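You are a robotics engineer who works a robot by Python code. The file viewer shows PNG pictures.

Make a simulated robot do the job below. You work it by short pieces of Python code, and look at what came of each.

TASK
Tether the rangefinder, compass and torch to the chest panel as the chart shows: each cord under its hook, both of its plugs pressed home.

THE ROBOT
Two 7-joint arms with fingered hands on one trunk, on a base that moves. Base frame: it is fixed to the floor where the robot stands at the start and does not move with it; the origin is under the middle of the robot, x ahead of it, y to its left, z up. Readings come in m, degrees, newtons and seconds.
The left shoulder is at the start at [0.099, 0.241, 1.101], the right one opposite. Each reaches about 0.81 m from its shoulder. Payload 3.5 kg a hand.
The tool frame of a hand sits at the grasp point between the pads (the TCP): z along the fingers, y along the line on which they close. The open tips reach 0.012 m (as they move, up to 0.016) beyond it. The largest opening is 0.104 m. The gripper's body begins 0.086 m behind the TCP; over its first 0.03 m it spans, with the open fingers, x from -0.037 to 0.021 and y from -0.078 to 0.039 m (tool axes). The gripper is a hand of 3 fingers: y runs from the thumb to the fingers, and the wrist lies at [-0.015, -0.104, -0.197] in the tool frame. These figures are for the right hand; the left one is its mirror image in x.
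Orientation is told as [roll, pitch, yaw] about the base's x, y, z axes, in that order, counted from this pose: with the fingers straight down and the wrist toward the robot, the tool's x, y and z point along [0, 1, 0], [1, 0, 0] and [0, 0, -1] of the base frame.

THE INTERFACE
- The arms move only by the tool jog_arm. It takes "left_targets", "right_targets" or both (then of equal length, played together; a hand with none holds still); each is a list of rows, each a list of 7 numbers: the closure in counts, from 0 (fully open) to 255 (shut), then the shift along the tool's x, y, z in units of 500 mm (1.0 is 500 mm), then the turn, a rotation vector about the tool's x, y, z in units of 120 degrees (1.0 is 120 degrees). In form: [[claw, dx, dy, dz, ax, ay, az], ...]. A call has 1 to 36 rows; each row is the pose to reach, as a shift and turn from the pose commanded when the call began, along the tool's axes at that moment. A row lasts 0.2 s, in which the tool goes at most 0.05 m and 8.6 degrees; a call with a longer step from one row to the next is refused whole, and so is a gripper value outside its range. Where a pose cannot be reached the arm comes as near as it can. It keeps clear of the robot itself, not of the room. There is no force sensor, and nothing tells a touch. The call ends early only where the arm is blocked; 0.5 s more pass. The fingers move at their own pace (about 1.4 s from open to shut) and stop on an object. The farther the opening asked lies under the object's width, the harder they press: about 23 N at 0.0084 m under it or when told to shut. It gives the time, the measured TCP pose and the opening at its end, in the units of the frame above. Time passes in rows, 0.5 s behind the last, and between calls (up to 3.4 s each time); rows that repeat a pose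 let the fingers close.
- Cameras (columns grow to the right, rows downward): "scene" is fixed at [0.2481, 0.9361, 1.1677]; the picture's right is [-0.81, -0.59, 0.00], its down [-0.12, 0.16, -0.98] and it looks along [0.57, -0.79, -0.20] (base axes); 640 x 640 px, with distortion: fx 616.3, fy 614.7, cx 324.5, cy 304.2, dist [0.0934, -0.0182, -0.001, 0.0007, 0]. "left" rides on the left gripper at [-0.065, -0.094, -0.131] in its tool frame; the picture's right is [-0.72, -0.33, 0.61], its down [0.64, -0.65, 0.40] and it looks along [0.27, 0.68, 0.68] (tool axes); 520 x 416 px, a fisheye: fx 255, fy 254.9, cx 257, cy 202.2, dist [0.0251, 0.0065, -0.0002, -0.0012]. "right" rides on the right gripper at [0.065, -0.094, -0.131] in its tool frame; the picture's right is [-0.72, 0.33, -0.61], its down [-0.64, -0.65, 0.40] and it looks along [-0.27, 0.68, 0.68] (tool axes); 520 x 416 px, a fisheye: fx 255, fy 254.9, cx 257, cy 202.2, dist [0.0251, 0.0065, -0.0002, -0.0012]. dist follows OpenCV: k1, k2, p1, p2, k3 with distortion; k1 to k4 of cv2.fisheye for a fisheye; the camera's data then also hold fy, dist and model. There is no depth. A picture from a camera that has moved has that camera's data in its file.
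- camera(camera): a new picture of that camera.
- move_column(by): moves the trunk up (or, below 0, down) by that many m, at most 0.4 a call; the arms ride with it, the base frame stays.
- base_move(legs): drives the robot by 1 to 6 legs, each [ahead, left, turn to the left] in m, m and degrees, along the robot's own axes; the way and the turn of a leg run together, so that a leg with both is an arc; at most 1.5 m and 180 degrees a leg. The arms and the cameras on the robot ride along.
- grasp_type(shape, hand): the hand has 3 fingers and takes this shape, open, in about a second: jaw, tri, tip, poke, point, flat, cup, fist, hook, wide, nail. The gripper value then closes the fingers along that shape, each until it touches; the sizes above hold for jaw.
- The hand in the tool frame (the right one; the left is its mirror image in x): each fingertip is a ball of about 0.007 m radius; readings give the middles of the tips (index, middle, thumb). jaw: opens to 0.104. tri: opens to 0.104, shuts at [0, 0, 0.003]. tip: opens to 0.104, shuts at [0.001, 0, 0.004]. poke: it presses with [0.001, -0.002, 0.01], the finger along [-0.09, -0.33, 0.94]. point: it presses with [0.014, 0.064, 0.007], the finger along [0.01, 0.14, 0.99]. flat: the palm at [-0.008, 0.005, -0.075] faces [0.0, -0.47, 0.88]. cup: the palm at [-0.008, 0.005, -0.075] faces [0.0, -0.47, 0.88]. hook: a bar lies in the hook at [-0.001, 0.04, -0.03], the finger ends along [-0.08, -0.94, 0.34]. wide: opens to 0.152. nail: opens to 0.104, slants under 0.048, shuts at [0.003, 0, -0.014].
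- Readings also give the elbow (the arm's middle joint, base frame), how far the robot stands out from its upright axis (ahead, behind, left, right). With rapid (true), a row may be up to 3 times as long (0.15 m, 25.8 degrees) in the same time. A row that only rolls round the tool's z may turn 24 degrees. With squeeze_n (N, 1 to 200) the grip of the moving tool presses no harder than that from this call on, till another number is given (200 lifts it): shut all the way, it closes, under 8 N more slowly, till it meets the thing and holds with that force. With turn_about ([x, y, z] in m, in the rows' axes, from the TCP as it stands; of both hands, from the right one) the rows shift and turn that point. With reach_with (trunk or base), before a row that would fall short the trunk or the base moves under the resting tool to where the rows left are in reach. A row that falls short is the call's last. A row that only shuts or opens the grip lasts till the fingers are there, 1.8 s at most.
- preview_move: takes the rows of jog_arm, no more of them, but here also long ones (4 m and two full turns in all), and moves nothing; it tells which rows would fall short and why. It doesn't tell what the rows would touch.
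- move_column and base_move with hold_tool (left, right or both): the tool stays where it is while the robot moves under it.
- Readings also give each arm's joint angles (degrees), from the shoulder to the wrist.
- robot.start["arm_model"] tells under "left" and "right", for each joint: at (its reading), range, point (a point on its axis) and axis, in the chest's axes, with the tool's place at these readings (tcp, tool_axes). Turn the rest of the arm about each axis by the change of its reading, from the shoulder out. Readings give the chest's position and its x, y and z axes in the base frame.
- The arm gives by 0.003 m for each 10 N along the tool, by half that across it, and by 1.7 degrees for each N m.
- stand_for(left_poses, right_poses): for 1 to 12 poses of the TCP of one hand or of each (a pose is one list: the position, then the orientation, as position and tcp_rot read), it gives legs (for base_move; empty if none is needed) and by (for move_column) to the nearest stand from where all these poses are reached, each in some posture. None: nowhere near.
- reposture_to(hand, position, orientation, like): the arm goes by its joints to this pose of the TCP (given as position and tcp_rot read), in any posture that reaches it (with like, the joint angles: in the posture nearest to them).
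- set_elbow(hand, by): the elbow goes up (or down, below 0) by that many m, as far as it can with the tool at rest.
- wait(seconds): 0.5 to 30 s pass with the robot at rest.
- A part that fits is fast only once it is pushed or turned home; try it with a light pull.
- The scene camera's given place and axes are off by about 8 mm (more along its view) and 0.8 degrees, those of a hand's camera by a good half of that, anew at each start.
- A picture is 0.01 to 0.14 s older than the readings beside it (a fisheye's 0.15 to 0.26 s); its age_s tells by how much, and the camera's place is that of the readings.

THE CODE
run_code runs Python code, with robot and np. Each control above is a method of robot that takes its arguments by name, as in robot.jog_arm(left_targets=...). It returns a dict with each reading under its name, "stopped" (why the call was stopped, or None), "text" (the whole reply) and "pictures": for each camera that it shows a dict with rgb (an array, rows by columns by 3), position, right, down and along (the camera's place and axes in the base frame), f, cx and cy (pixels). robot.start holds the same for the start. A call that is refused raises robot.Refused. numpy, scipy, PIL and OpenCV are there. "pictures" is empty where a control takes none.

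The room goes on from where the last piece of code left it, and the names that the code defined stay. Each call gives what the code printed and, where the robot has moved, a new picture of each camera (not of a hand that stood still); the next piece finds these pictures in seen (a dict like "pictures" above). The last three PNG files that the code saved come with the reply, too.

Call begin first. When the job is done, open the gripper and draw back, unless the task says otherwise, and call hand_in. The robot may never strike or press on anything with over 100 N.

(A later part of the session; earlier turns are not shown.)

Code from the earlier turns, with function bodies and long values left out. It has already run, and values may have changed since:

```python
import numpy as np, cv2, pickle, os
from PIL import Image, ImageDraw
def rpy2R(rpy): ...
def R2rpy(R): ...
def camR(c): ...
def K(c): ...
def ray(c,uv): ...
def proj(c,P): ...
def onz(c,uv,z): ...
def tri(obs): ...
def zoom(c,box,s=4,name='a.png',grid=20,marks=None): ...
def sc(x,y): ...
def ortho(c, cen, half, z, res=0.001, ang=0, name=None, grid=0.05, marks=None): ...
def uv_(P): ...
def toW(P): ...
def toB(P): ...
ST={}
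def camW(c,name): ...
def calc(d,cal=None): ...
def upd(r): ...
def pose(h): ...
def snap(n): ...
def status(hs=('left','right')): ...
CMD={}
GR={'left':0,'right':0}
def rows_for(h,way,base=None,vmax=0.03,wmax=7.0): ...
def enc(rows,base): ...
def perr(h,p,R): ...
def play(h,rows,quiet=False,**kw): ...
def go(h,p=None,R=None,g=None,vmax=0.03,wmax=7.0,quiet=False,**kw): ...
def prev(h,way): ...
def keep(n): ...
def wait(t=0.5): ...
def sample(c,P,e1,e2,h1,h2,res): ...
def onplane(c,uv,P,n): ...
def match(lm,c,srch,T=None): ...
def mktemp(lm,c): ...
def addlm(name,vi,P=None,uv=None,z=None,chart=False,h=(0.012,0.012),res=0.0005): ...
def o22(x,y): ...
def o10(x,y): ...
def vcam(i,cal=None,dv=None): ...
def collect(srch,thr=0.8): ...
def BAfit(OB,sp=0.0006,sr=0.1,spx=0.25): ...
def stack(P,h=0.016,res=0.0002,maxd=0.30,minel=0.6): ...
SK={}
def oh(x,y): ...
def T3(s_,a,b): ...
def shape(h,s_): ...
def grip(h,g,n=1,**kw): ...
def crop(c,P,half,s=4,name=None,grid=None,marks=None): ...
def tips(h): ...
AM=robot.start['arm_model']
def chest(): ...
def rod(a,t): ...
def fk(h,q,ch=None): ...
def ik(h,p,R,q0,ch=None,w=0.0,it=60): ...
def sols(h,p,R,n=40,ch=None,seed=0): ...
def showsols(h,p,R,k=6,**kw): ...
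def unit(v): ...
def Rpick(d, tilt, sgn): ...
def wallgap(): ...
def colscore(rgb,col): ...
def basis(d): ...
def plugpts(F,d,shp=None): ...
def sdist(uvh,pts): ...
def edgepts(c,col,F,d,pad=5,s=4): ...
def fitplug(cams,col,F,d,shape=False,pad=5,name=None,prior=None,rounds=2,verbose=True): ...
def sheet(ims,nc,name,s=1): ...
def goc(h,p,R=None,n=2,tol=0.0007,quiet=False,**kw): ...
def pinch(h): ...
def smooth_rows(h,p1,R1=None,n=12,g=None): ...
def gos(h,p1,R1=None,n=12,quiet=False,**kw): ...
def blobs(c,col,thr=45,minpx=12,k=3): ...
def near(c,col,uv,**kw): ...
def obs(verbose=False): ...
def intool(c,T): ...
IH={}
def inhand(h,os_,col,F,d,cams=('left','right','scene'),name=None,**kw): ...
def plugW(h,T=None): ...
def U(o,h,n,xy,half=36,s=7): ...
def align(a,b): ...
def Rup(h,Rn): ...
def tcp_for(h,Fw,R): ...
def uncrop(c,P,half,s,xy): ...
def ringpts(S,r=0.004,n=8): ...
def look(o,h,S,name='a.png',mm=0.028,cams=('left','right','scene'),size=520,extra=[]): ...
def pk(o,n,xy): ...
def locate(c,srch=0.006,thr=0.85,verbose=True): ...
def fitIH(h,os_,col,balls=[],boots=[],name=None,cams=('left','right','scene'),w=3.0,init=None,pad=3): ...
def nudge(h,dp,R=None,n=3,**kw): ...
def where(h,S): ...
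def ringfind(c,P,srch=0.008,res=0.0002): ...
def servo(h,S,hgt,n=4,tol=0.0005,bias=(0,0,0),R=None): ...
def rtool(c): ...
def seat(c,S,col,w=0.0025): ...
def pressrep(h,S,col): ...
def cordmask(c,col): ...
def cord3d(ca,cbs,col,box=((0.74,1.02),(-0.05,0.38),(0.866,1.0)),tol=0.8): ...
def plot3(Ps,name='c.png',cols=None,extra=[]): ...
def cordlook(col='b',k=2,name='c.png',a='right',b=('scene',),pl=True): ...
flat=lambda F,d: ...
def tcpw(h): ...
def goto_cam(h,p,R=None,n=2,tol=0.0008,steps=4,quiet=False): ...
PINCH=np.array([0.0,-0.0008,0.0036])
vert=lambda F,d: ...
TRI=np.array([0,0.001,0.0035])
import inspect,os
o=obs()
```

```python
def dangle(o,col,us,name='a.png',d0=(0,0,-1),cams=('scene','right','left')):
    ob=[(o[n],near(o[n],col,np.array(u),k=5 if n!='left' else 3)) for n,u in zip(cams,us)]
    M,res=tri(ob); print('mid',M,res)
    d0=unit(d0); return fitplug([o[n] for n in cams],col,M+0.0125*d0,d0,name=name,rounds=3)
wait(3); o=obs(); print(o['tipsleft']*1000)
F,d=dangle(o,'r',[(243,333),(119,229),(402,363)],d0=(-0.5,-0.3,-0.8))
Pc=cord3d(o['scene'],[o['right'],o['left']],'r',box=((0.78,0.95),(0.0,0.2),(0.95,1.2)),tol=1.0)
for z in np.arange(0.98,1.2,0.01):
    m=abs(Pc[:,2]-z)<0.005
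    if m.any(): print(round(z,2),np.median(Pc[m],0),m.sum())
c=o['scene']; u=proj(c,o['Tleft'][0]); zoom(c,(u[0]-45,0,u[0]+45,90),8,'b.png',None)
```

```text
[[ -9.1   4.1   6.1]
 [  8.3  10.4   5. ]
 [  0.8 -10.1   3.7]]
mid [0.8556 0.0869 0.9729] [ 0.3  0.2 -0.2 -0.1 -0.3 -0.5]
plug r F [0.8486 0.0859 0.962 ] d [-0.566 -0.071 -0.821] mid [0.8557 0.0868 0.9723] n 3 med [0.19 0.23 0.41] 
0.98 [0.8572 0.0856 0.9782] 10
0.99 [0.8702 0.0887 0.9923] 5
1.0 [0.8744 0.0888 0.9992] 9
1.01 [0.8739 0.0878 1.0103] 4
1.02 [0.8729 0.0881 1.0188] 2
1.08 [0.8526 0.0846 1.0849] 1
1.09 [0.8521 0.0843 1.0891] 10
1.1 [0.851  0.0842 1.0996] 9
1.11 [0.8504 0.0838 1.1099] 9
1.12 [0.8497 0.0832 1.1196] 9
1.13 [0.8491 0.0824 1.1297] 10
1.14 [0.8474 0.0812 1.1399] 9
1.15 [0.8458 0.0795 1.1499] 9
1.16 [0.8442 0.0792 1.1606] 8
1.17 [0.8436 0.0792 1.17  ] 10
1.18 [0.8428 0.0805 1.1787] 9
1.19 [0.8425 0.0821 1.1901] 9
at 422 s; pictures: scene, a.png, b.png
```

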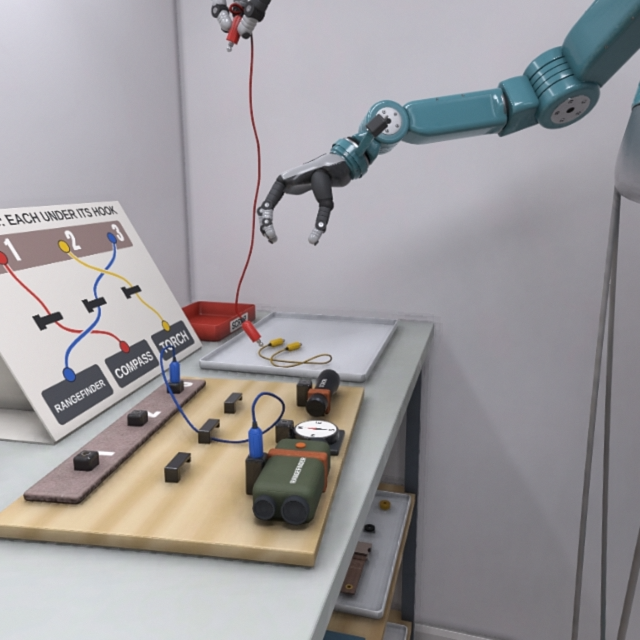

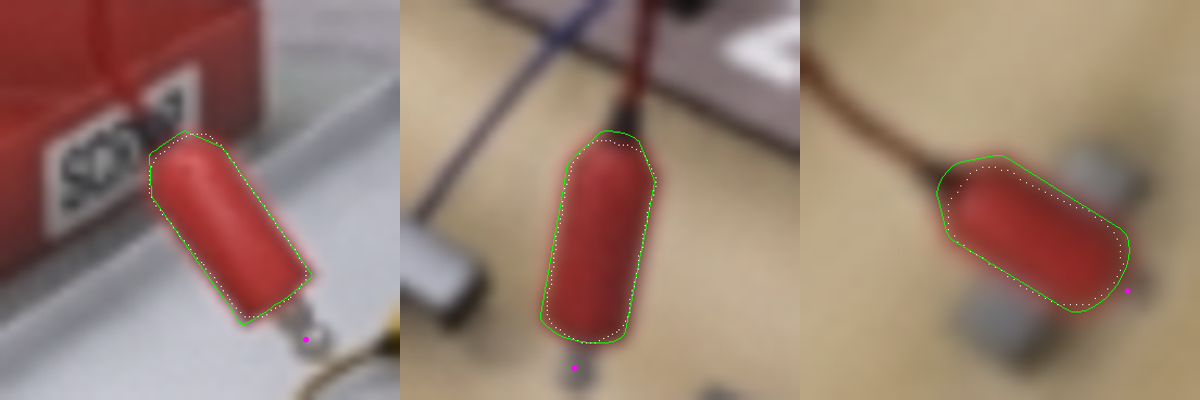

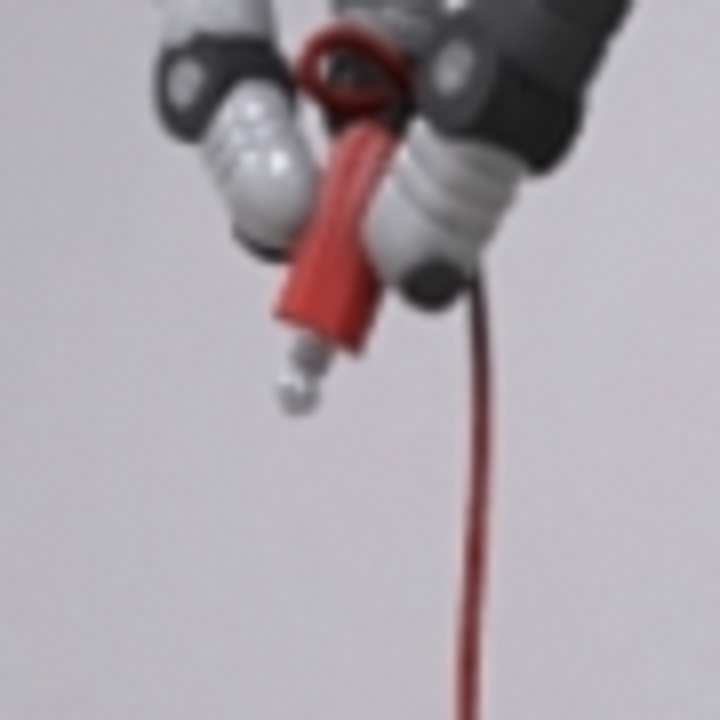

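```python
for yw in(-60,-80,-100,-120):
    showsols('left',[0.86,0.12,1.37],rpy2R([0,-20,yw]),k=2,n=16)
prev('left',[([0.86,0.12,1.37],rpy2R([0,-20,-110]))])
def Rair(d,yaw,roll):
    # hand pose that has rpy (roll,0,yaw) once the plug axis d is turned to straight down
    return align(np.array([0,0,-1.]),unit(d))@rpy2R([roll,0,yaw])
for beta,yw in((90,50),(110,70),(130,90),(70,30)):
    b=np.radians(beta); dd=np.array([0.57*np.cos(b),0.57*np.sin(b),-0.82])
    showsols('right',[0.86,0.10,1.02],Rair(dd,yw,45),k=2,n=16)
cp,cR=chest(); ch=(np.array([cp[0],cp[1],1.25]),cR)
for yw in(20,0,-20,-40):
    showsols('right',SK['sC']+[0,0,0.02],rpy2R([45,0,yw]),k=2,n=16,ch=ch)
    showsols('right',SK['sC']+[0,0,0.02],rpy2R([0,0,yw]),k=2,n=16,ch=ch)
```

```text
left [0.86 0.12 1.37] [  0. -20. -60.] 15
  mg 50 [ 93  27 -87  84  95 -37  -4] elb [0.62 0.49 1.5 ] wr [0.79 0.27 1.52]
  mg 50 [ 98  27 -95  84 102 -32  -6] elb [0.61 0.49 1.52] wr [0.79 0.27 1.52]
left [0.86 0.12 1.37] [  0. -20. -80.] 15
  mg 43 [ 87  20 -77  65 120 -55 -45] elb [0.63 0.46 1.48] wr [0.85 0.29 1.52]
  mg 42 [ 89  21 -79  65 122 -54 -46] elb [0.63 0.46 1.48] wr [0.85 0.29 1.52]
left [0.86 0.12 1.37] [   0.  -20. -100.] 13
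  mg 25 [ 90   3 -74  27 131 -83 -77] elb [0.64 0.37 1.49] wr [0.9  0.28 1.52]
  mg 25 [ 90   3 -74  27 131 -83 -77] elb [0.64 0.37 1.49] wr [0.9  0.28 1.52]
left [0.86 0.12 1.37] [   0.  -20. -120.] 0
6 left hand would fall short: row 6 (row 6: the arm is stretched; short by 0.005 m and 8.0 degrees; no clear posture reaches the last pose from here; it does with the base 0.1 m ahead and 0.0 to the left; it does with the tool turned by [22.0, -19.0, 7.0] degrees about the base axes; with reach_with the robot looks for a place from which the rows are in reach)
left fingertips at the last pose, as now bent (base frame): [[0.746, 0.421, 1.367], [0.763, 0.416, 1.369], [0.756, 0.435, 1.364]]
right [0.86 0.1  1.02] [ 69. -26.  44.] 0
right [0.86 0.1  1.02] [ 69. -26.  64.] 0
right [0.86 0.1  1.02] [ 69. -26.  84.] 0
right [0.86 0.1  1.02] [ 69. -26.  24.] 0
right [0.785 0.168 0.911] [45.  0. 20.] 16
  mg 52 [ 63  29 -89  86  75 -20  49] elb [ 0.58 -0.23  1.12] wr [ 0.74 -0.01  1.04]
  mg 52 [ 65  29 -94  86  76 -18  51] elb [ 0.58 -0.23  1.13] wr [ 0.74 -0.01  1.04]
right [0.785 0.168 0.911] [ 0.  0. 20.] 14
  mg 37 [ 66  14 -87  92  34 -70  65] elb [ 0.61 -0.15  1.13] wr [0.69 0.12 1.11]
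  mg 36 [ 64  13 -84  92  32 -71  62] elb [ 0.6  -0.15  1.12] wr [0.69 0.12 1.11]
right [0.785 0.168 0.911] [45.  0.  0.] 15
  mg 46 [ 39  26 -63  98  25 -42  84] elb [ 0.52 -0.21  1.04] wr [0.68 0.02 1.04]
  mg 46 [ 66  29 -99  98  14 -33 124] elb [ 0.58 -0.23  1.13] wr [0.68 0.02 1.04]
right [0.785 0.168 0.911] [0. 0. 0.] 15
  mg 31 [ 68   8 -90  89  31 -82  85] elb [ 0.61 -0.12  1.14] wr [0.68 0.15 1.11]
  mg 31 [ 65   8 -86  89  28 -84  82] elb [ 0.61 -0.12  1.12] wr [0.68 0.15 1.11]
right [0.785 0.168 0.911] [ 45.   0. -20.] 15
  mg 40 [ 31  19 -60 104  -2 -60 106] elb [ 0.5  -0.18  1.  ] wr [0.64 0.06 1.04]
  mg 40 [ 32  19 -62 104  -1 -60 107] elb [ 0.5  -0.18  1.01] wr [0.64 0.06 1.04]
right [0.785 0.168 0.911] [  0.   0. -20.] 15
  mg 23 [  77    0 -101   82   42  -88  109] elb [ 0.63 -0.08  1.18] wr [0.68 0.19 1.11]
  mg 23 [  79    0 -103   82   44  -87  110] elb [ 0.63 -0.08  1.18] wr [0.68 0.19 1.11]
right [0.785 0.168 0.911] [ 45.   0. -40.] 16
  mg 34 [ 37  13 -72 102 -14 -81 130] elb [ 0.52 -0.14  1.01] wr [0.61 0.12 1.04]
  mg 34 [ 38  13 -73 102 -13 -81 131] elb [ 0.52 -0.15  1.02] wr [0.61 0.12 1.04]
right [0.785 0.168 0.911] [  0.   0. -40.] 14
  mg 16 [ 75  -7 -99  70  46 -98 121] elb [ 0.62 -0.04  1.17] wr [0.69 0.22 1.11]
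  mg 16 [  76   -7 -100   70   48  -97  121] elb [ 0.62 -0.04  1.17] wr [0.69 0.22 1.11]
at 422 s; pictures: scene
```

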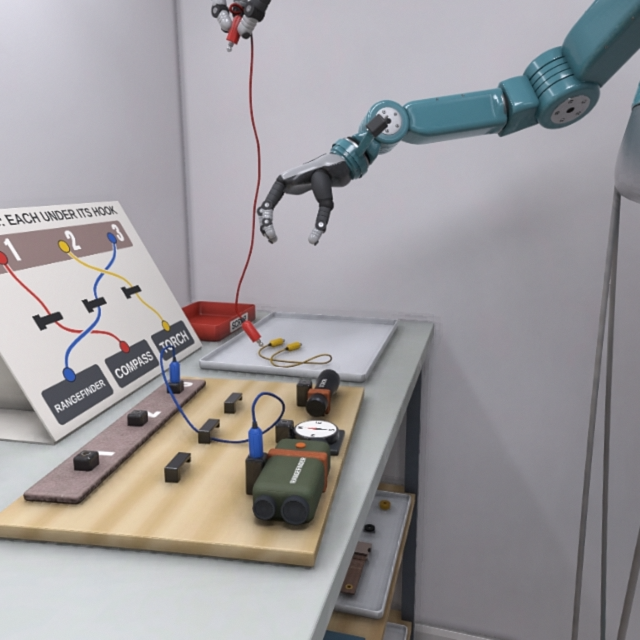

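```python
def best(h,p,R,n=8,ch=None):
    o=sols(h,p,R,n=n,ch=ch); return (round(o[0][0]),np.round(o[0][1]).astype(int).tolist()) if o else None
for P in([0.72,0.02,1.08],[0.76,0.0,1.10],[0.72,0.08,1.10],[0.76,0.06,1.12],[0.70,-0.03,1.08]):
    P=np.array(P); print(P)
    for beta,yw in((105,35),(125,55)):
        b=np.radians(beta); dd=np.array([0.57*np.cos(b),0.57*np.sin(b),-0.82])
        print('  ',beta,'L',best('left',P+[0,0,0.36],rpy2R([0,-20,beta-207])),'R',best('right',P,Rair(dd,yw,42)),np.round(R2rpy(Rair(dd,yw,42))))
```

```text
[0.72 0.02 1.08]
   105 L (36, [101, 13, -85, 78, -44, 54, 134]) R (39, [35, 27, -58, 41, -29, 72, 128]) [ 75. -11.  32.]
   125 L (42, [107, 19, -91, 95, 115, -36, -10]) R None [ 75. -11.  52.]
[0.76 0.   1.1 ]
   105 L (27, [103, 4, -86, 58, -38, 63, 126]) R (10, [47, 17, -59, 12, -29, 87, 125]) [ 75. -11.  32.]
   125 L (35, [104, 12, -86, 79, 118, -44, -19]) R None [ 75. -11.  52.]
[0.72 0.08 1.1 ]
   105 L (46, [110, 23, -95, 83, -29, 54, 126]) R (41, [36, 28, -63, 54, -26, 59, 131]) [ 75. -11.  32.]
   125 L (44, [102, 29, -81, 100, 113, -46, -12]) R None [ 75. -11.  52.]
[0.76 0.06 1.12]
   105 L (37, [110, 14, -95, 65, -26, 62, 121]) R (39, [43, 25, -64, 43, -25, 67, 133]) [ 75. -11.  32.]
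   125 L (44, [101, 21, -78, 85, 115, -52, -19]) R None [ 75. -11.  52.]
[ 0.7  -0.03  1.08]
   105 L (29, [104, 6, -89, 76, -42, 49, 136]) R (37, [31, 32, -51, 43, -32, 78, 128]) [ 75. -11.  32.]
   125 L (34, [108, 11, -92, 93, 109, -34, -1]) R None [ 75. -11.  52.]
at 422 s; pictures: none, as the robot has not moved
```

```python
gos('left',[0.86,0.09,1.39],n=8)
gos('left',[0.74,0.08,1.46],rpy2R([0,-20,-100]),n=30)
shape('right','tip')
Rr=rpy2R([65,-10,25])
prev('right',[([0.72,-0.03,1.12],Rr)])
wait(8); o=obs(); print(o['tipsleft']*1000)
```

```text
left at [0.8587 0.0906 1.3911] err mm [-1.3  0.6  1.1] deg [-0.3 -0.2 -0.2] gap 0.0002 elb [0.63 0.42 1.47] q [ 87  14 -75  95  38 -74  61]
left at [0.7407 0.08   1.4601] err mm [0.7 0.  0.1] deg [-0.1 -0.1  0. ] gap 0.0002 elb [0.63 0.43 1.48] q [ 85  16 -56  79 112 -74 -36]
3 every row is in reach
right fingertips at the last pose, as now bent (base frame): [[0.718, 0.278, 1.13], [0.708, 0.201, 1.131], [0.638, 0.194, 1.11]]
[[ -9.1   4.1   6.1]
 [  8.3  10.4   5. ]
 [  0.8 -10.1   3.7]]
at 439 s; pictures: scene, right, left
```

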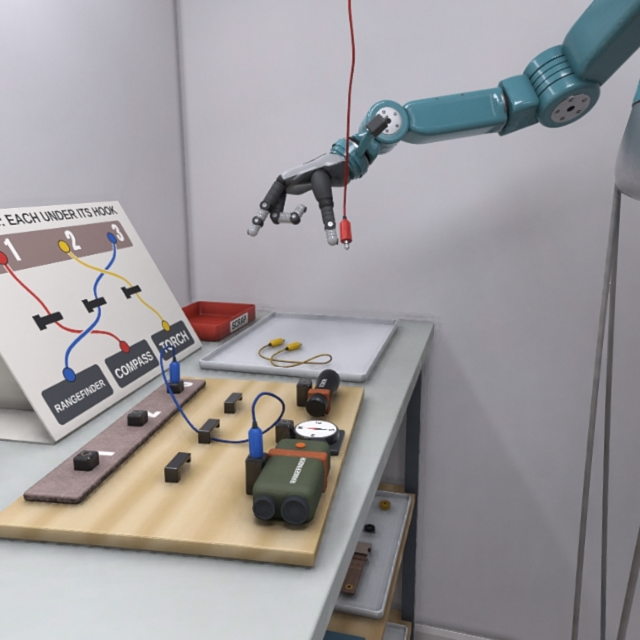

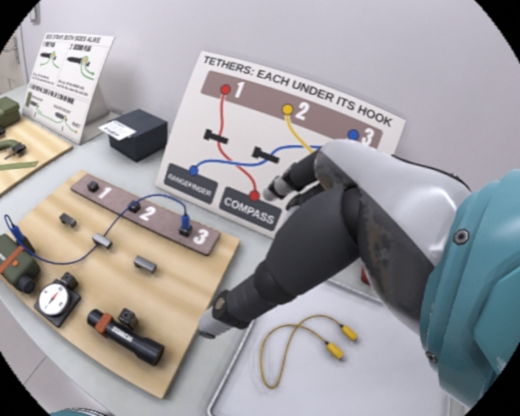

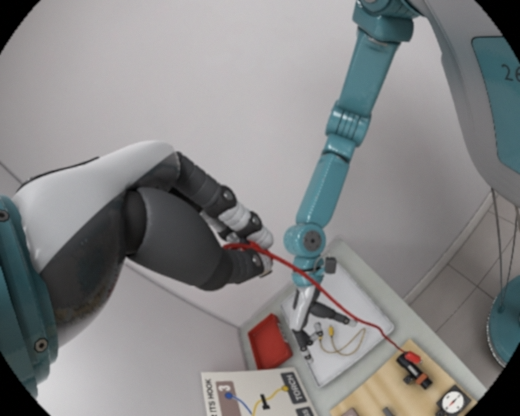

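```python
GR['right']=150
gos('right',[0.715,-0.02,1.11],rpy2R([70,-10,22]),n=16)
wait(6); o=obs()
M,res=tri([(o['scene'],near(o['scene'],'r',np.array([346,230]),k=5)),(o['left'],near(o['left'],'r',np.array([410,357]),k=3))]); print(M,res)
us=[proj(o[n],M) for n in('scene','right','left')]; print(us)
F,d=dangle(o,'r',us,d0=(-0.15,0.55,-0.8))
print('beta',np.degrees(np.arctan2(d[1],d[0])),'tilt',np.degrees(np.arccos(-d[2])))
```

```text
right at [ 0.7131 -0.0209  1.1113] err mm [-1.9 -0.9  1.3] deg [-0.2  0.2  0.3] gap 0.0434 elb [ 0.42 -0.27  1.25] q [ 15  35 -28  72 128 -60 -33]
[0.7356 0.083  1.103 ] [-0. -0.  0. -0.]
[array([344.8777, 229.9421]), array([208.1277, 221.2298]), array([412.2255, 357.0832])]
mid [0.7358 0.0816 1.1018] [ 0.1  1.  -0.4 -0.7 -0.3 -0.4]
plug r F [0.7334 0.0884 1.0911] d [-0.203  0.542 -0.815] mid [0.7359 0.0816 1.1013] n 3 med [0.13 0.13 0.16] 
beta 110.49274640560384 tilt 35.37381691488525
at 450 s; pictures: scene, right, a.png
```

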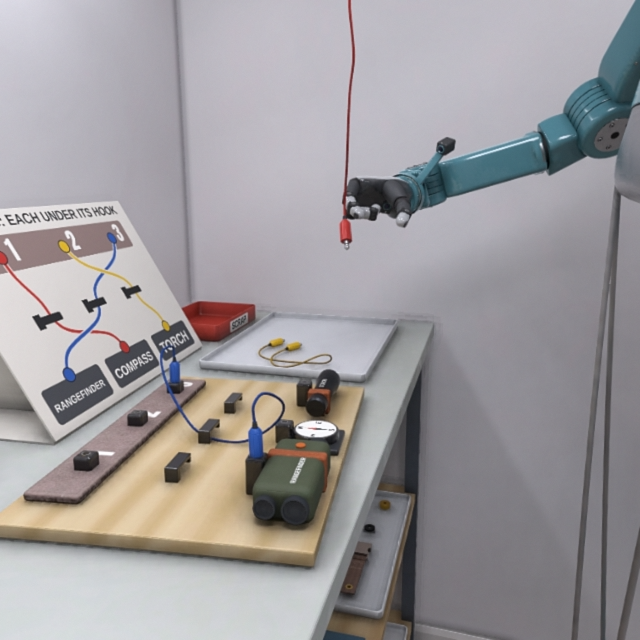

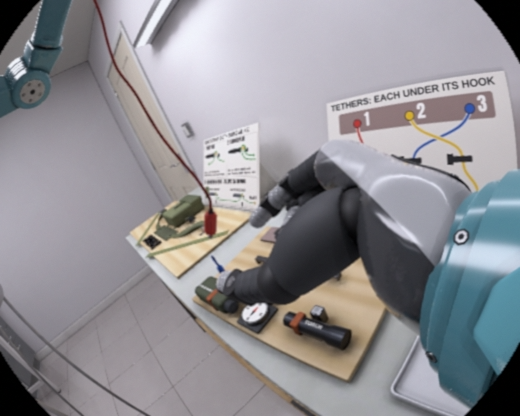

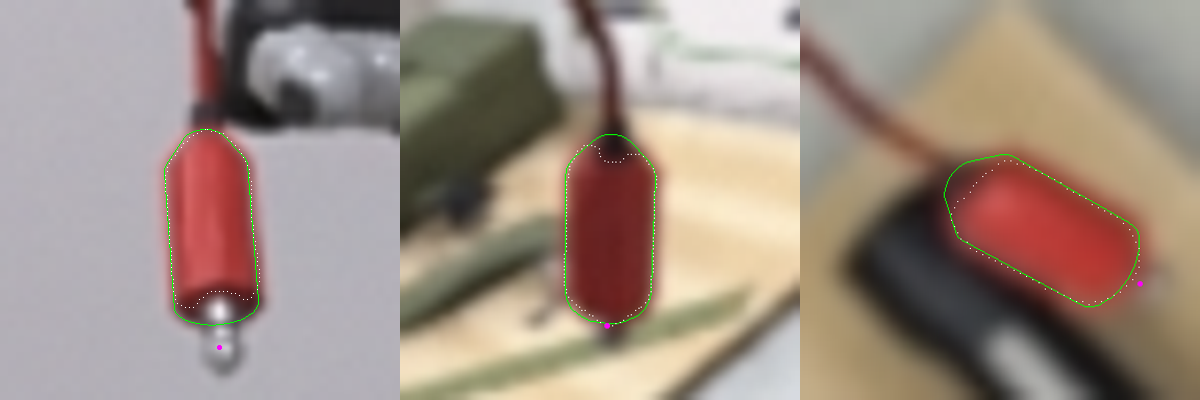

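```python
def swing(n,col,uv,k=8):
    out=[]
    for i in range(k):
        c=snap(n); out.append(near(c,col,np.array(uv),k=5)); wait(0.5)
    out=np.array(out); print('swing px',np.round(out.mean(0),1),np.round(np.ptp(out,axis=0),2)); return out
swing('scene','r',us[0]);
for yw in(35,45,50):
    R=Rair(d,yw,44); p=F-0.0145*d-R@PINCH; print(yw,np.round(R2rpy(R)),p); prev('right',[(p-0.04*R[:,2],R),(p,R)])
    print(np.round(ik('right',p,R,ST['right_joint angles'])[0]))
print(AM['right']['range'])
```

```text
swing px [344.8 229.9] [0.16 0.1 ]
35 [79. -8. 32.] [0.7388 0.0779 1.1037]
3 every row is in reach
right fingertips at the last pose, as now bent (base frame): [[0.671, 0.368, 1.108], [0.694, 0.311, 1.105], [0.637, 0.32, 1.1]]
[ 33.  16. -36.  41. 127. -74. -38.]
45 [ 77. -14.  41.] [0.7391 0.0782 1.1039]
3 right hand would fall short: row 2, 3 (row 2: the arm is stretched; short by 0.015 m and 4.0 degrees; the last pose is in reach with the trunk moved by -0.1 m; with reach_with the robot looks for a place from which the rows are in reach)
right fingertips at the last pose, as now bent (base frame): [[0.667, 0.369, 1.111], [0.698, 0.317, 1.106], [0.641, 0.318, 1.097]]
[ 48.   5. -38.   5. 126. -92. -57.]
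50 [ 76. -17.  45.] [0.7392 0.0784 1.104 ]
3 right hand would fall short: row 2, 3 (row 2: the arm is stretched; short by 0.025 m and 8.0 degrees; the last pose is in reach with the trunk moved by -0.1 m; with reach_with the robot looks for a place from which the rows are in reach)
right fingertips at the last pose, as now bent (base frame): [[0.665, 0.37, 1.112], [0.7, 0.32, 1.107], [0.643, 0.317, 1.096]]
[ 50.   4. -39.   3. 125. -96. -60.]
[[-66.0, 170.0], [-23.0, 147.0], [-147.0, 147.0], [2.0, 144.0], [-164.0, 164.0], [-115.0, 115.0], [-172.0, 172.0]]
at 454 s; pictures: scene
```

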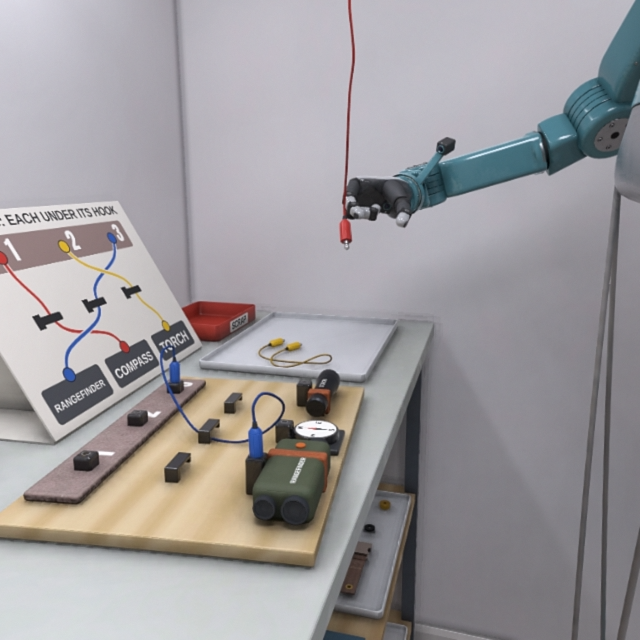

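```python
gos('left',[0.725,0.08,1.495],rpy2R([0,-20,-110]),n=20)
gos('right',[0.715,0.0,1.145],Rair(d,38,44),n=10)
wait(15); o=obs(); print(o['tipsleft']*1000)
M=M+[-0.015,0,0.035]; us=[proj(o[n],M) for n in('scene','right','left')]
F,d=dangle(o,'r',us,d0=d)
print('beta',np.degrees(np.arctan2(d[1],d[0])),'tilt',np.degrees(np.arccos(-d[2])))
swing('scene','r',us[0],5);
for yw in(35,42):
    R=Rair(d,yw,44); p=F-0.0145*d-R@PINCH; print(yw,np.round(R2rpy(R)),p); prev('right',[(p-0.04*R[:,2],R),(p,R)])
    print(np.round(ik('right',p,R,ST['right_joint angles'])[0]))
```

```text
left at [0.7239 0.0816 1.4945] err mm [-1.1  1.6 -0.5] deg [-0.3 -0.1  0.2] gap 0.0002 elb [0.64 0.41 1.5 ] q [ 90  11 -55  71 120 -83 -44]
right at [0.7128 0.0006 1.1458] err mm [-2.2  0.6  0.8] deg [-0.3  0.6 -0.1] gap 0.0434 elb [ 0.48 -0.24  1.26] q [ 28  30 -34  58 131 -78 -31]
[[ -9.1   4.1   6.1]
 [  8.3  10.4   5. ]
 [  0.8 -10.1   3.7]]
mid [0.721  0.0831 1.1368] [-0.   1.6 -1.  -0.9 -1.  -0.3]
plug r F [0.7196 0.0897 1.1271] d [-0.126  0.584 -0.802] mid [0.7212 0.0824 1.1371] n 3 med [0.13 0.31 0.4 ] 
beta 102.19359631312884 tilt 36.67641417455715
swing px [357.5 199.5] [0.05 0.03]
35 [ 78. -13.  31.] [0.7238 0.0785 1.1396]
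2 every row is in reach
right fingertips at the last pose, as now bent (base frame): [[0.657, 0.362, 1.146], [0.679, 0.306, 1.14], [0.623, 0.316, 1.133]]
[ 26.  22. -34.  61. 129. -67. -34.]
42 [ 77. -17.  37.] [0.724  0.0787 1.1397]
2 every row is in reach
right fingertips at the last pose, as now bent (base frame): [[0.655, 0.363, 1.148], [0.682, 0.31, 1.141], [0.626, 0.315, 1.131]]
[ 31.  19. -35.  52. 129. -75. -40.]
at 479 s; pictures: scene, right, left, a.png
```

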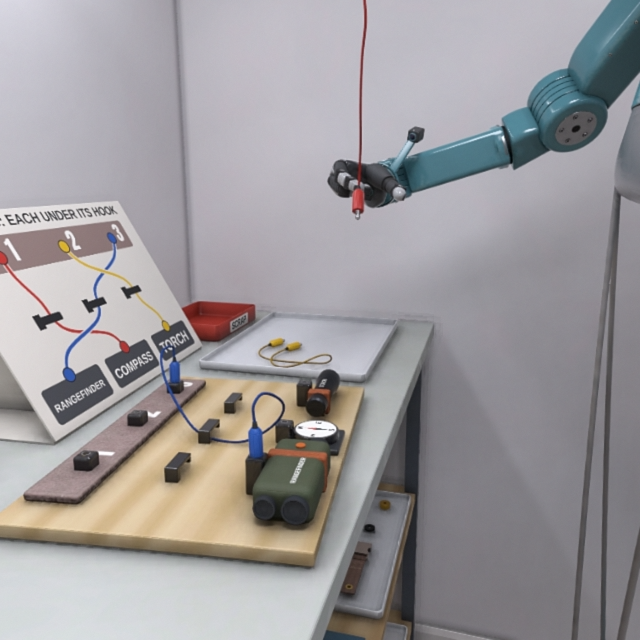

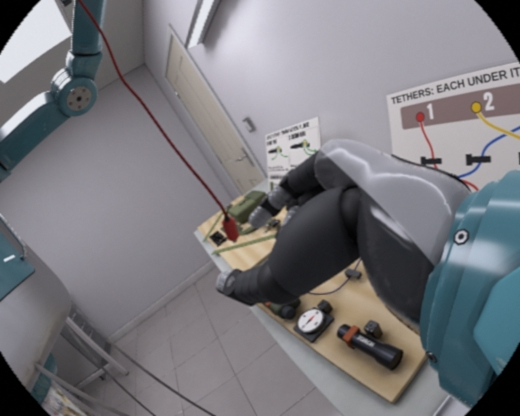

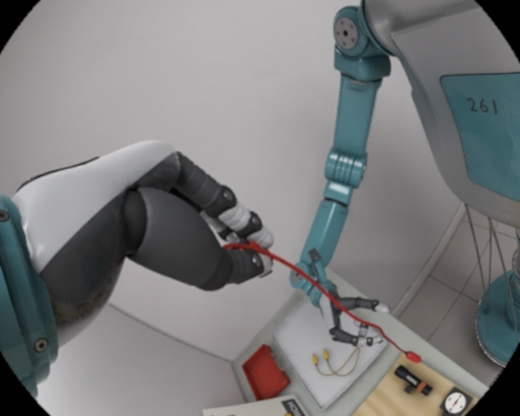

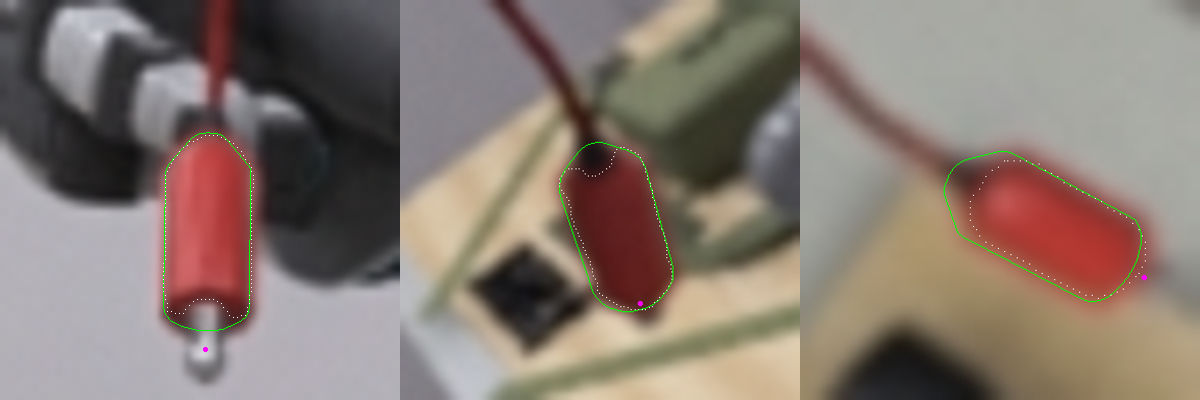

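```python
Rg=Rair(d,42,44); pg=F-0.0145*d-Rg@PINCH
gos('right',pg-0.03*Rg[:,2],Rg,n=10)
gos('right',pg,n=8); grip('right',185,n=2)
wait(1)
def airlook(h,col,F,d,name='a.png',cams=('scene','right','left')):
    o=obs(); F,d=fitplug([o[n] for n in cams],col,F,d,name='b.png',rounds=2,pad=4)
    p,R=o['T'+h]; print('tool F',np.round(R.T@(F-p)*1000,1),'d',np.round(R.T@d,3),'grasp pt',np.round(R.T@(F-0.0145*d-p)*1000,1),'tips',np.round(o['tips'+h]*1000,1).tolist())
    T=p+o['tips'+h]@R.T; ims=[]
    for n in cams:
        c=o[n]; half=int(max(14,0.035*c['f']/np.linalg.norm(c['position']-F))); ims.append(crop(c,F-0.012*d,half,8,marks=list(T)+[F-0.0145*d]).resize((520,520),Image.BICUBIC))
    sheet(ims,3,name); return o,F,d
o,F,d=airlook('right','r',F,d)
```

```text
right at [0.7379 0.0518 1.147 ] err mm [-2.  -2.4  0.8] deg [-0.5  0.5 -0.2] gap 0.0434 elb [ 0.51 -0.19  1.26] q [ 34  20 -34  47 128 -80 -40]
right at [0.7215 0.0806 1.1416] err mm [-2.4  1.9  1.9] deg [-0.4  0.6 -0.1] gap 0.0434 elb [ 0.5  -0.19  1.25] q [ 30  19 -34  53 127 -75 -39]
right g 185 gap 0.0276 tips [[0.5, 21.9, 3.7], [-9.2, -4.0, -47.5], [0.0, -21.7, 2.1]]
plug r F [0.7197 0.0898 1.1275] d [-0.117  0.573 -0.811] mid [0.7212 0.0826 1.1377] n 3 med [0.3  0.41 0.57] 
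tool F [-12.8   0.6  13.1] d [-0.707  0.007  0.707] grasp pt [-2.5  0.5  2.8] tips [[0.5, 21.9, 3.7], [-9.2, -4.0, -47.5], [0.0, -21.7, 2.1]]
at 485 s; pictures: scene, right, b.png, a.png
```

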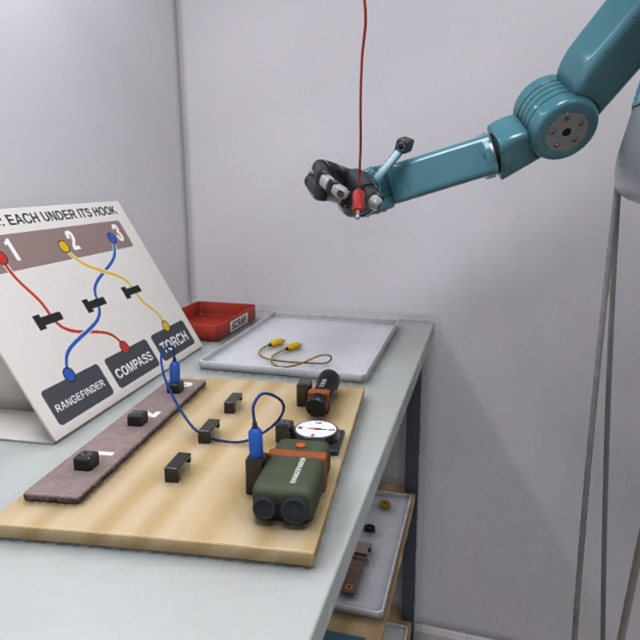

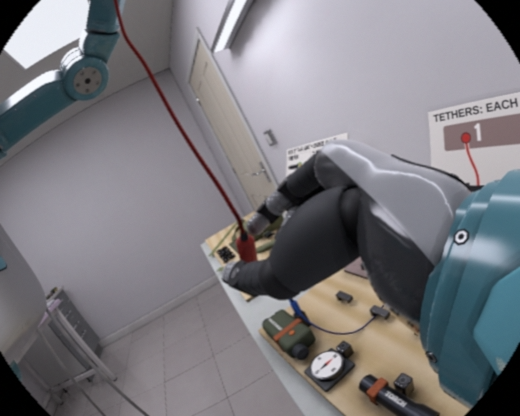

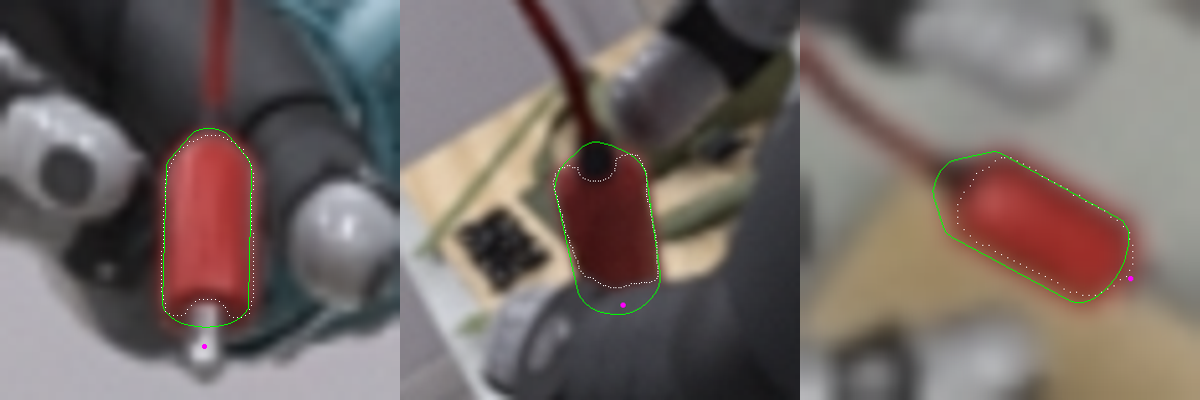

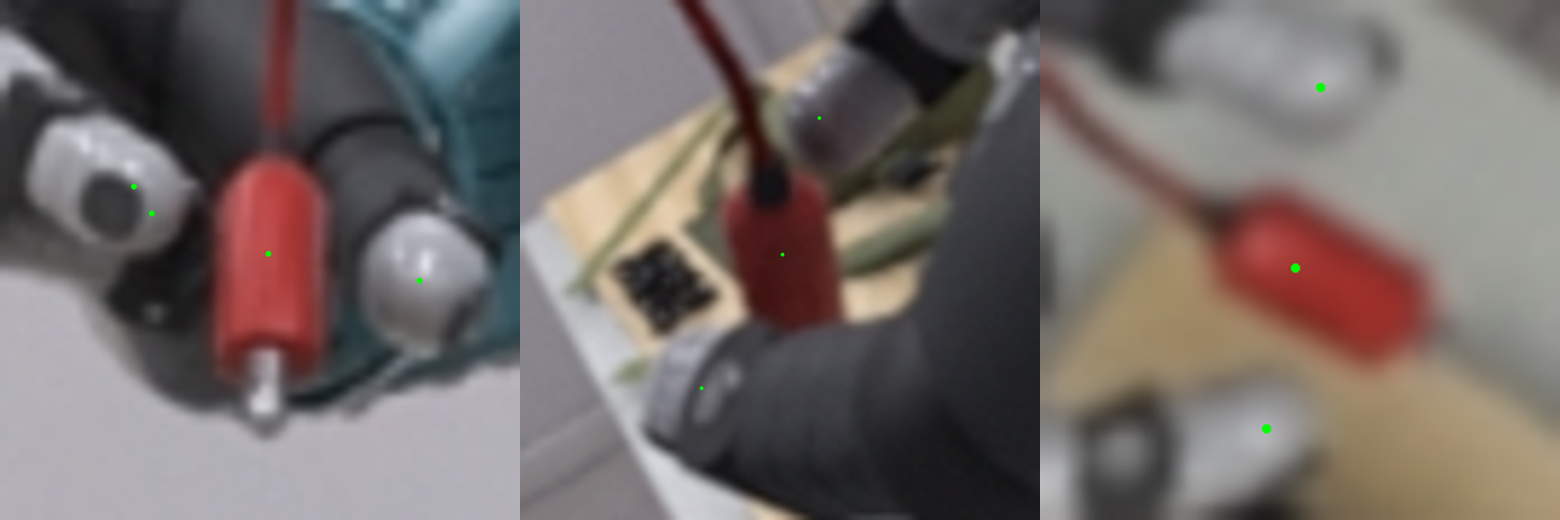

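```python
R=pose('right')[1]; nudge('right',R@np.array([-0.0022,0.0005,-0.0010]),n=3); grip('right',205,n=2); wait(1)
o,F,d=airlook('right','r',F,d)
```

```text
right g 205 gap 0.0196 tips [[0.2, 16.5, 3.7], [-9.2, -4.0, -47.5], [0.3, -19.1, 2.9]]
plug r F [0.7191 0.0896 1.1276] d [-0.128  0.575 -0.808] mid [0.7206 0.0824 1.1377] n 3 med [0.33 0.43 0.61] 
tool F [-10.4   0.   15. ] d [-0.7    0.002  0.714] grasp pt [-0.3  0.   4.6] tips [[-0.7, 17.1, 4.1], [-9.2, -4.0, -47.5], [0.3, -19.1, 2.9]]
at 489 s; pictures: scene, right, b.png, a.png
```

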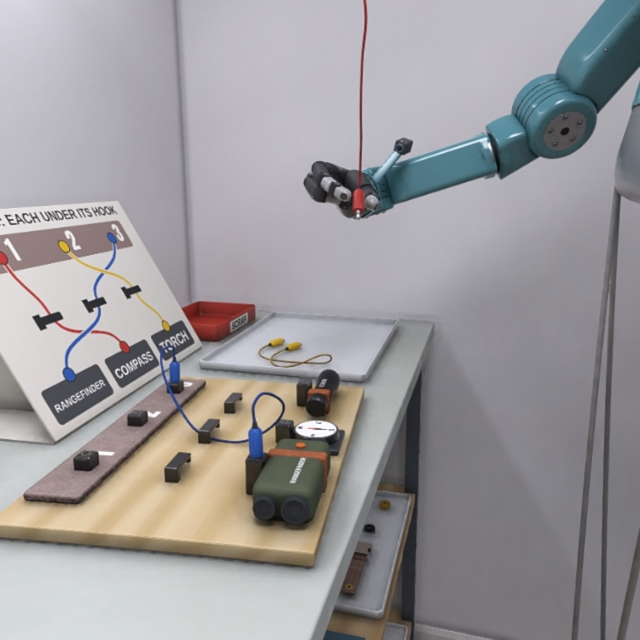

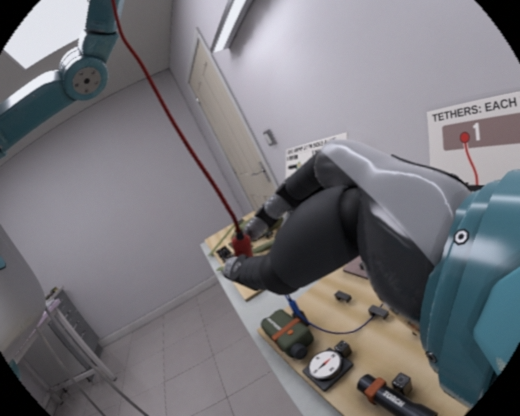

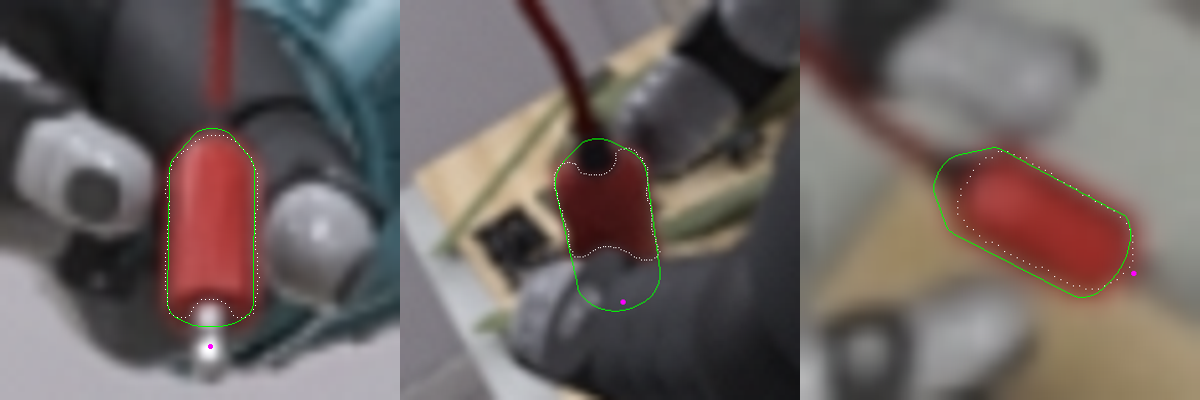

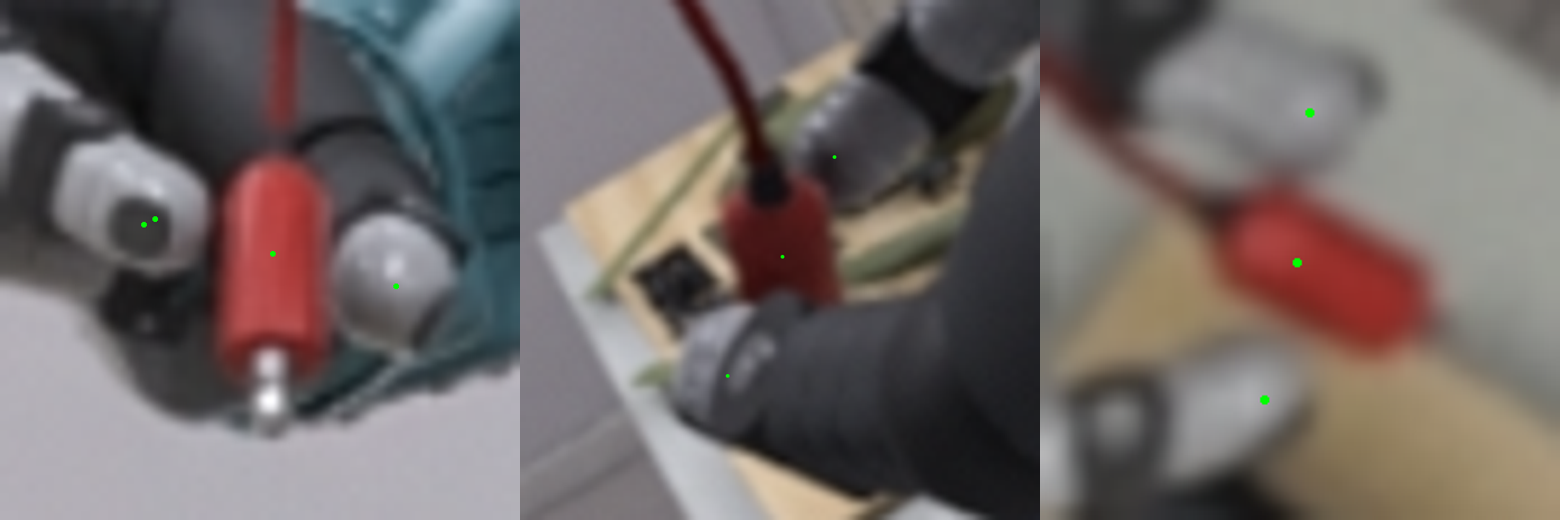

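```python
grip('right',255,n=6,squeeze_n=6); grip('right',255,n=3,squeeze_n=10); wait(1)
o,F,d=airlook('right','r',F,d)
```

```text
right g 255 gap 0.0064 tips [[0.2, 10.7, 3.2], [-8.0, -2.7, -58.1], [0.3, -11.3, 3.0]]
right g 255 gap 0.0076 tips [[0.2, 10.7, 3.2], [-8.3, -1.6, -58.5], [0.7, -11.1, 3.6]]
plug r F [0.718  0.0906 1.1295] d [-0.162  0.644 -0.748] mid [0.72   0.0826 1.1389] n 3 med [0.33 0.96 0.51] 
tool F [-8.1  0.3 15.9] d [-0.631  0.032  0.775] grasp pt [ 1.  -0.1  4.7] tips [[0.2, 10.7, 3.2], [-7.9, -1.7, -56.8], [1.2, -12.5, 3.8]]
at 492 s; pictures: scene, right, b.png, a.png
```

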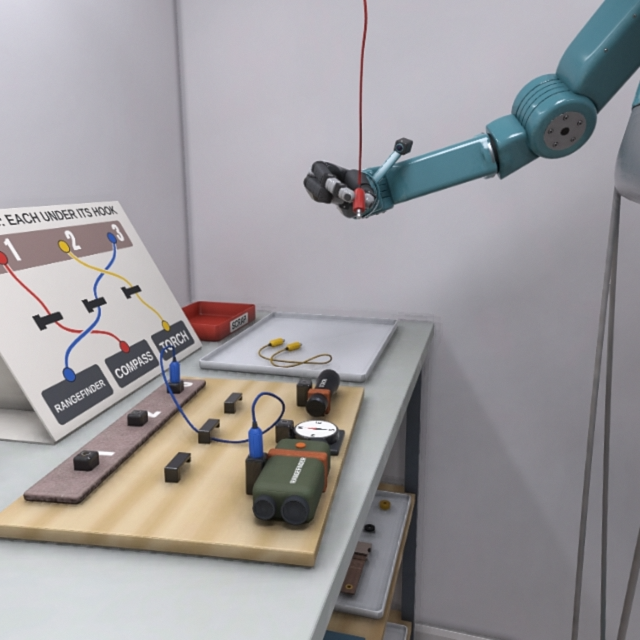

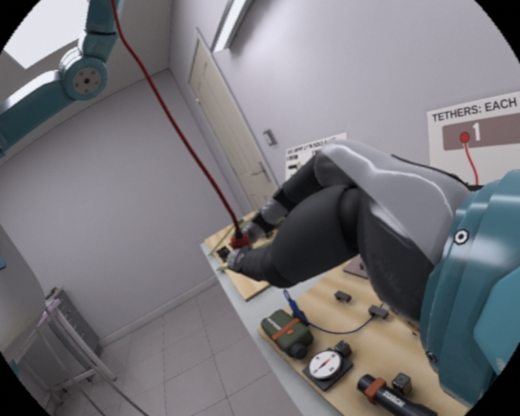

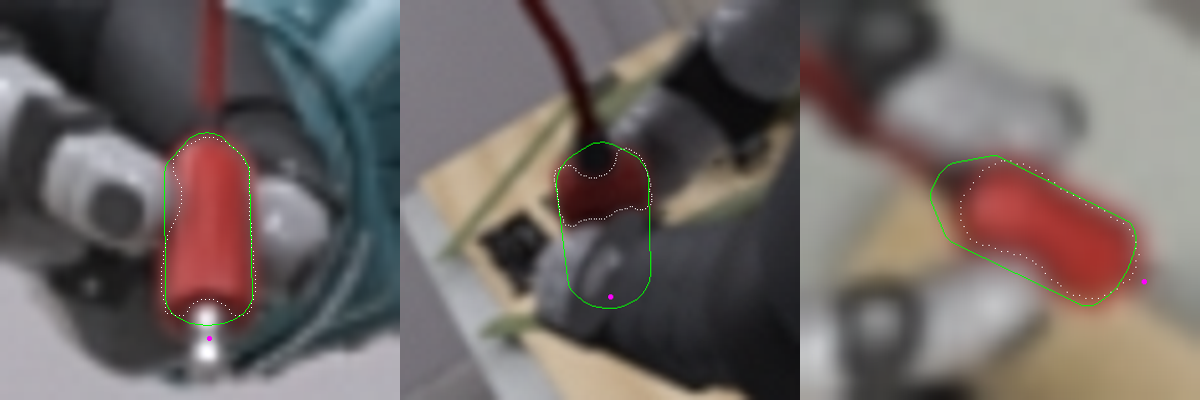

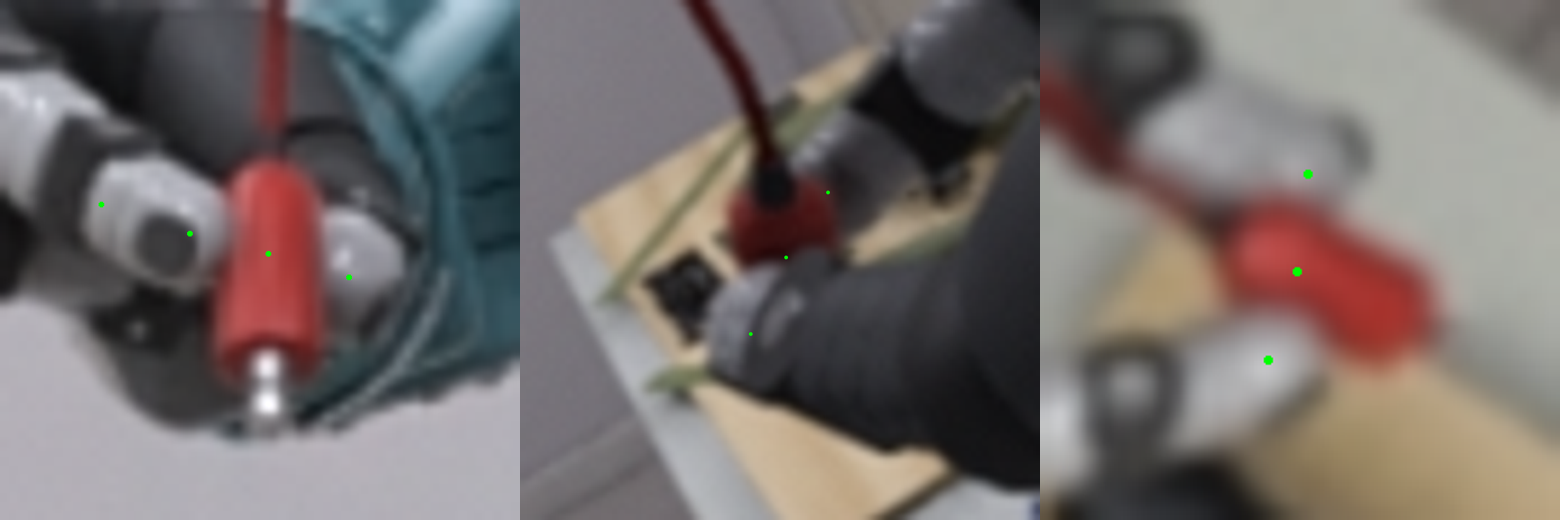

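```python
IH['right']=(np.array([-0.0104,0,0.015]),unit([-0.7,0,0.714]))
def both(pl,Rl,pr,Rr,n=16,quiet=False,**kw):
    n=max(len(smooth_rows('left',pl,Rl,n)),len(smooth_rows('right',pr,Rr,n)))
    L=smooth_rows('left',pl,Rl,n); Rw=smooth_rows('right',pr,Rr,n); assert len(L)==len(Rw)<=36,(len(L),len(Rw))
    r=upd(robot.jog_arm(left_targets=enc(L,CMD.get('left',pose('left'))),right_targets=enc(Rw,CMD.get('right',pose('right'))),**kw))
    pre=r['text'].split('time:')[0].strip(); ok=True
    if pre: print('NOTE',pre)
    for h,rows in(('left',L),('right',Rw)):
        p,R,g=rows[-1]; dp,dr=perr(h,p,R)
        if r['stopped'] or 'short' in pre or np.linalg.norm(dp)>0.012 or np.linalg.norm(dr)>5: print('OFF',h,dp,dr); CMD.pop(h,None); ok=False
        else: CMD[h]=(p,R)
        if not quiet: print(h,'at',pose(h)[0],'err',np.round(dp*1000,1),'elb',np.round(toW(ST[h+'_elbow']),2),'q',np.round(ST[h+'_joint angles']).astype(int),'tips',np.round(np.array(ST[h+'_fingertips'])*1000,1).tolist())
    return ok
gos('left',[0.735,0.11,1.44],rpy2R([0,-20,-95]),n=10)
ok=both([0.80,0.22,1.40],rpy2R([0,-20,-35]),[0.76,0.12,1.14],rpy2R([45,0,-10]),n=24)
if ok:
    upd(robot.move_column(by=-0.10)); CMD.clear(); status()
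    upd(robot.move_column(by=-0.135,hold_tool='both')); CMD.clear(); status()
print(np.round(np.array(ST['left_fingertips'])*1000,1),np.round(np.array(ST['right_fingertips'])*1000,1))
```

```text
left at [0.7333 0.1105 1.4402] err mm [-1.7  0.5  0.2] deg [-0.1 -0.5 -0. ] gap 0.0002 elb [0.62 0.48 1.46] q [ 82  24 -57  90 111 -70 -32]
left at [0.7984 0.2222 1.3975] err [-1.6  2.2 -2.5] elb [0.56 0.57 1.46] q [ 81  45 -66 119  57 -62  41] tips [[-9.1, 4.1, 6.1], [8.3, 10.4, 5.0], [0.8, -10.1, 3.7]]
right at [0.7584 0.1195 1.1419] err [-1.6 -0.5  1.9] elb [ 0.43 -0.2   1.22] q [ 17  22 -41 110  15 -52  76] tips [[0.2, 10.7, 3.2], [-7.9, -1.7, -56.8], [1.2, -12.5, 3.8]]
left [0.7985 0.2193 1.3006] rpy [  0.3 -20.2 -35.4] gap 0.0002 tri elb [0.582 0.548 1.304] q [68.5, 38.7, -48.1, 120.2, 53.5, -74.1, 33.5]
right [0.7576 0.1199 1.0412] rpy [ 44.8   0.4 -10.1] gap 0.0077 tip elb [ 0.399 -0.144  1.091] q [8.0, 10.3, -27.4, 112.2, 14.5, -57.5, 57.5]
t 501.4 base [0.3119 0.1365] -0.2 chest [0.3208 0.1376 1.3838] travel [-0.479, 0.275]
left [0.8003 0.2194 1.2992] rpy [  0.2 -20.2 -35.4] gap 0.0002 tri elb [0.635 0.519 1.251] q [90.9, 32.1, -41.0, 112.9, 66.8, -89.7, 34.0]
right [0.7597 0.1191 1.0413] rpy [44.8  0.3 -9.7] gap 0.0077 tip elb [ 0.476 -0.127  0.968] q [22.1, 6.1, -25.2, 131.1, 15.9, -87.0, 62.6]
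t 504.1 base [0.312  0.1366] -0.2 chest [0.3459 0.1377 1.2508] travel [-0.344, 0.41]
[[ -9.1   4.1   6.1]
 [  8.3  10.4   5. ]
 [  0.8 -10.1   3.7]] [[  0.2  10.7   3.2]
 [ -7.9  -1.7 -56.8]
 [  0.  -12.5   3.3]]
at 504 s; pictures: scene, right, left
```

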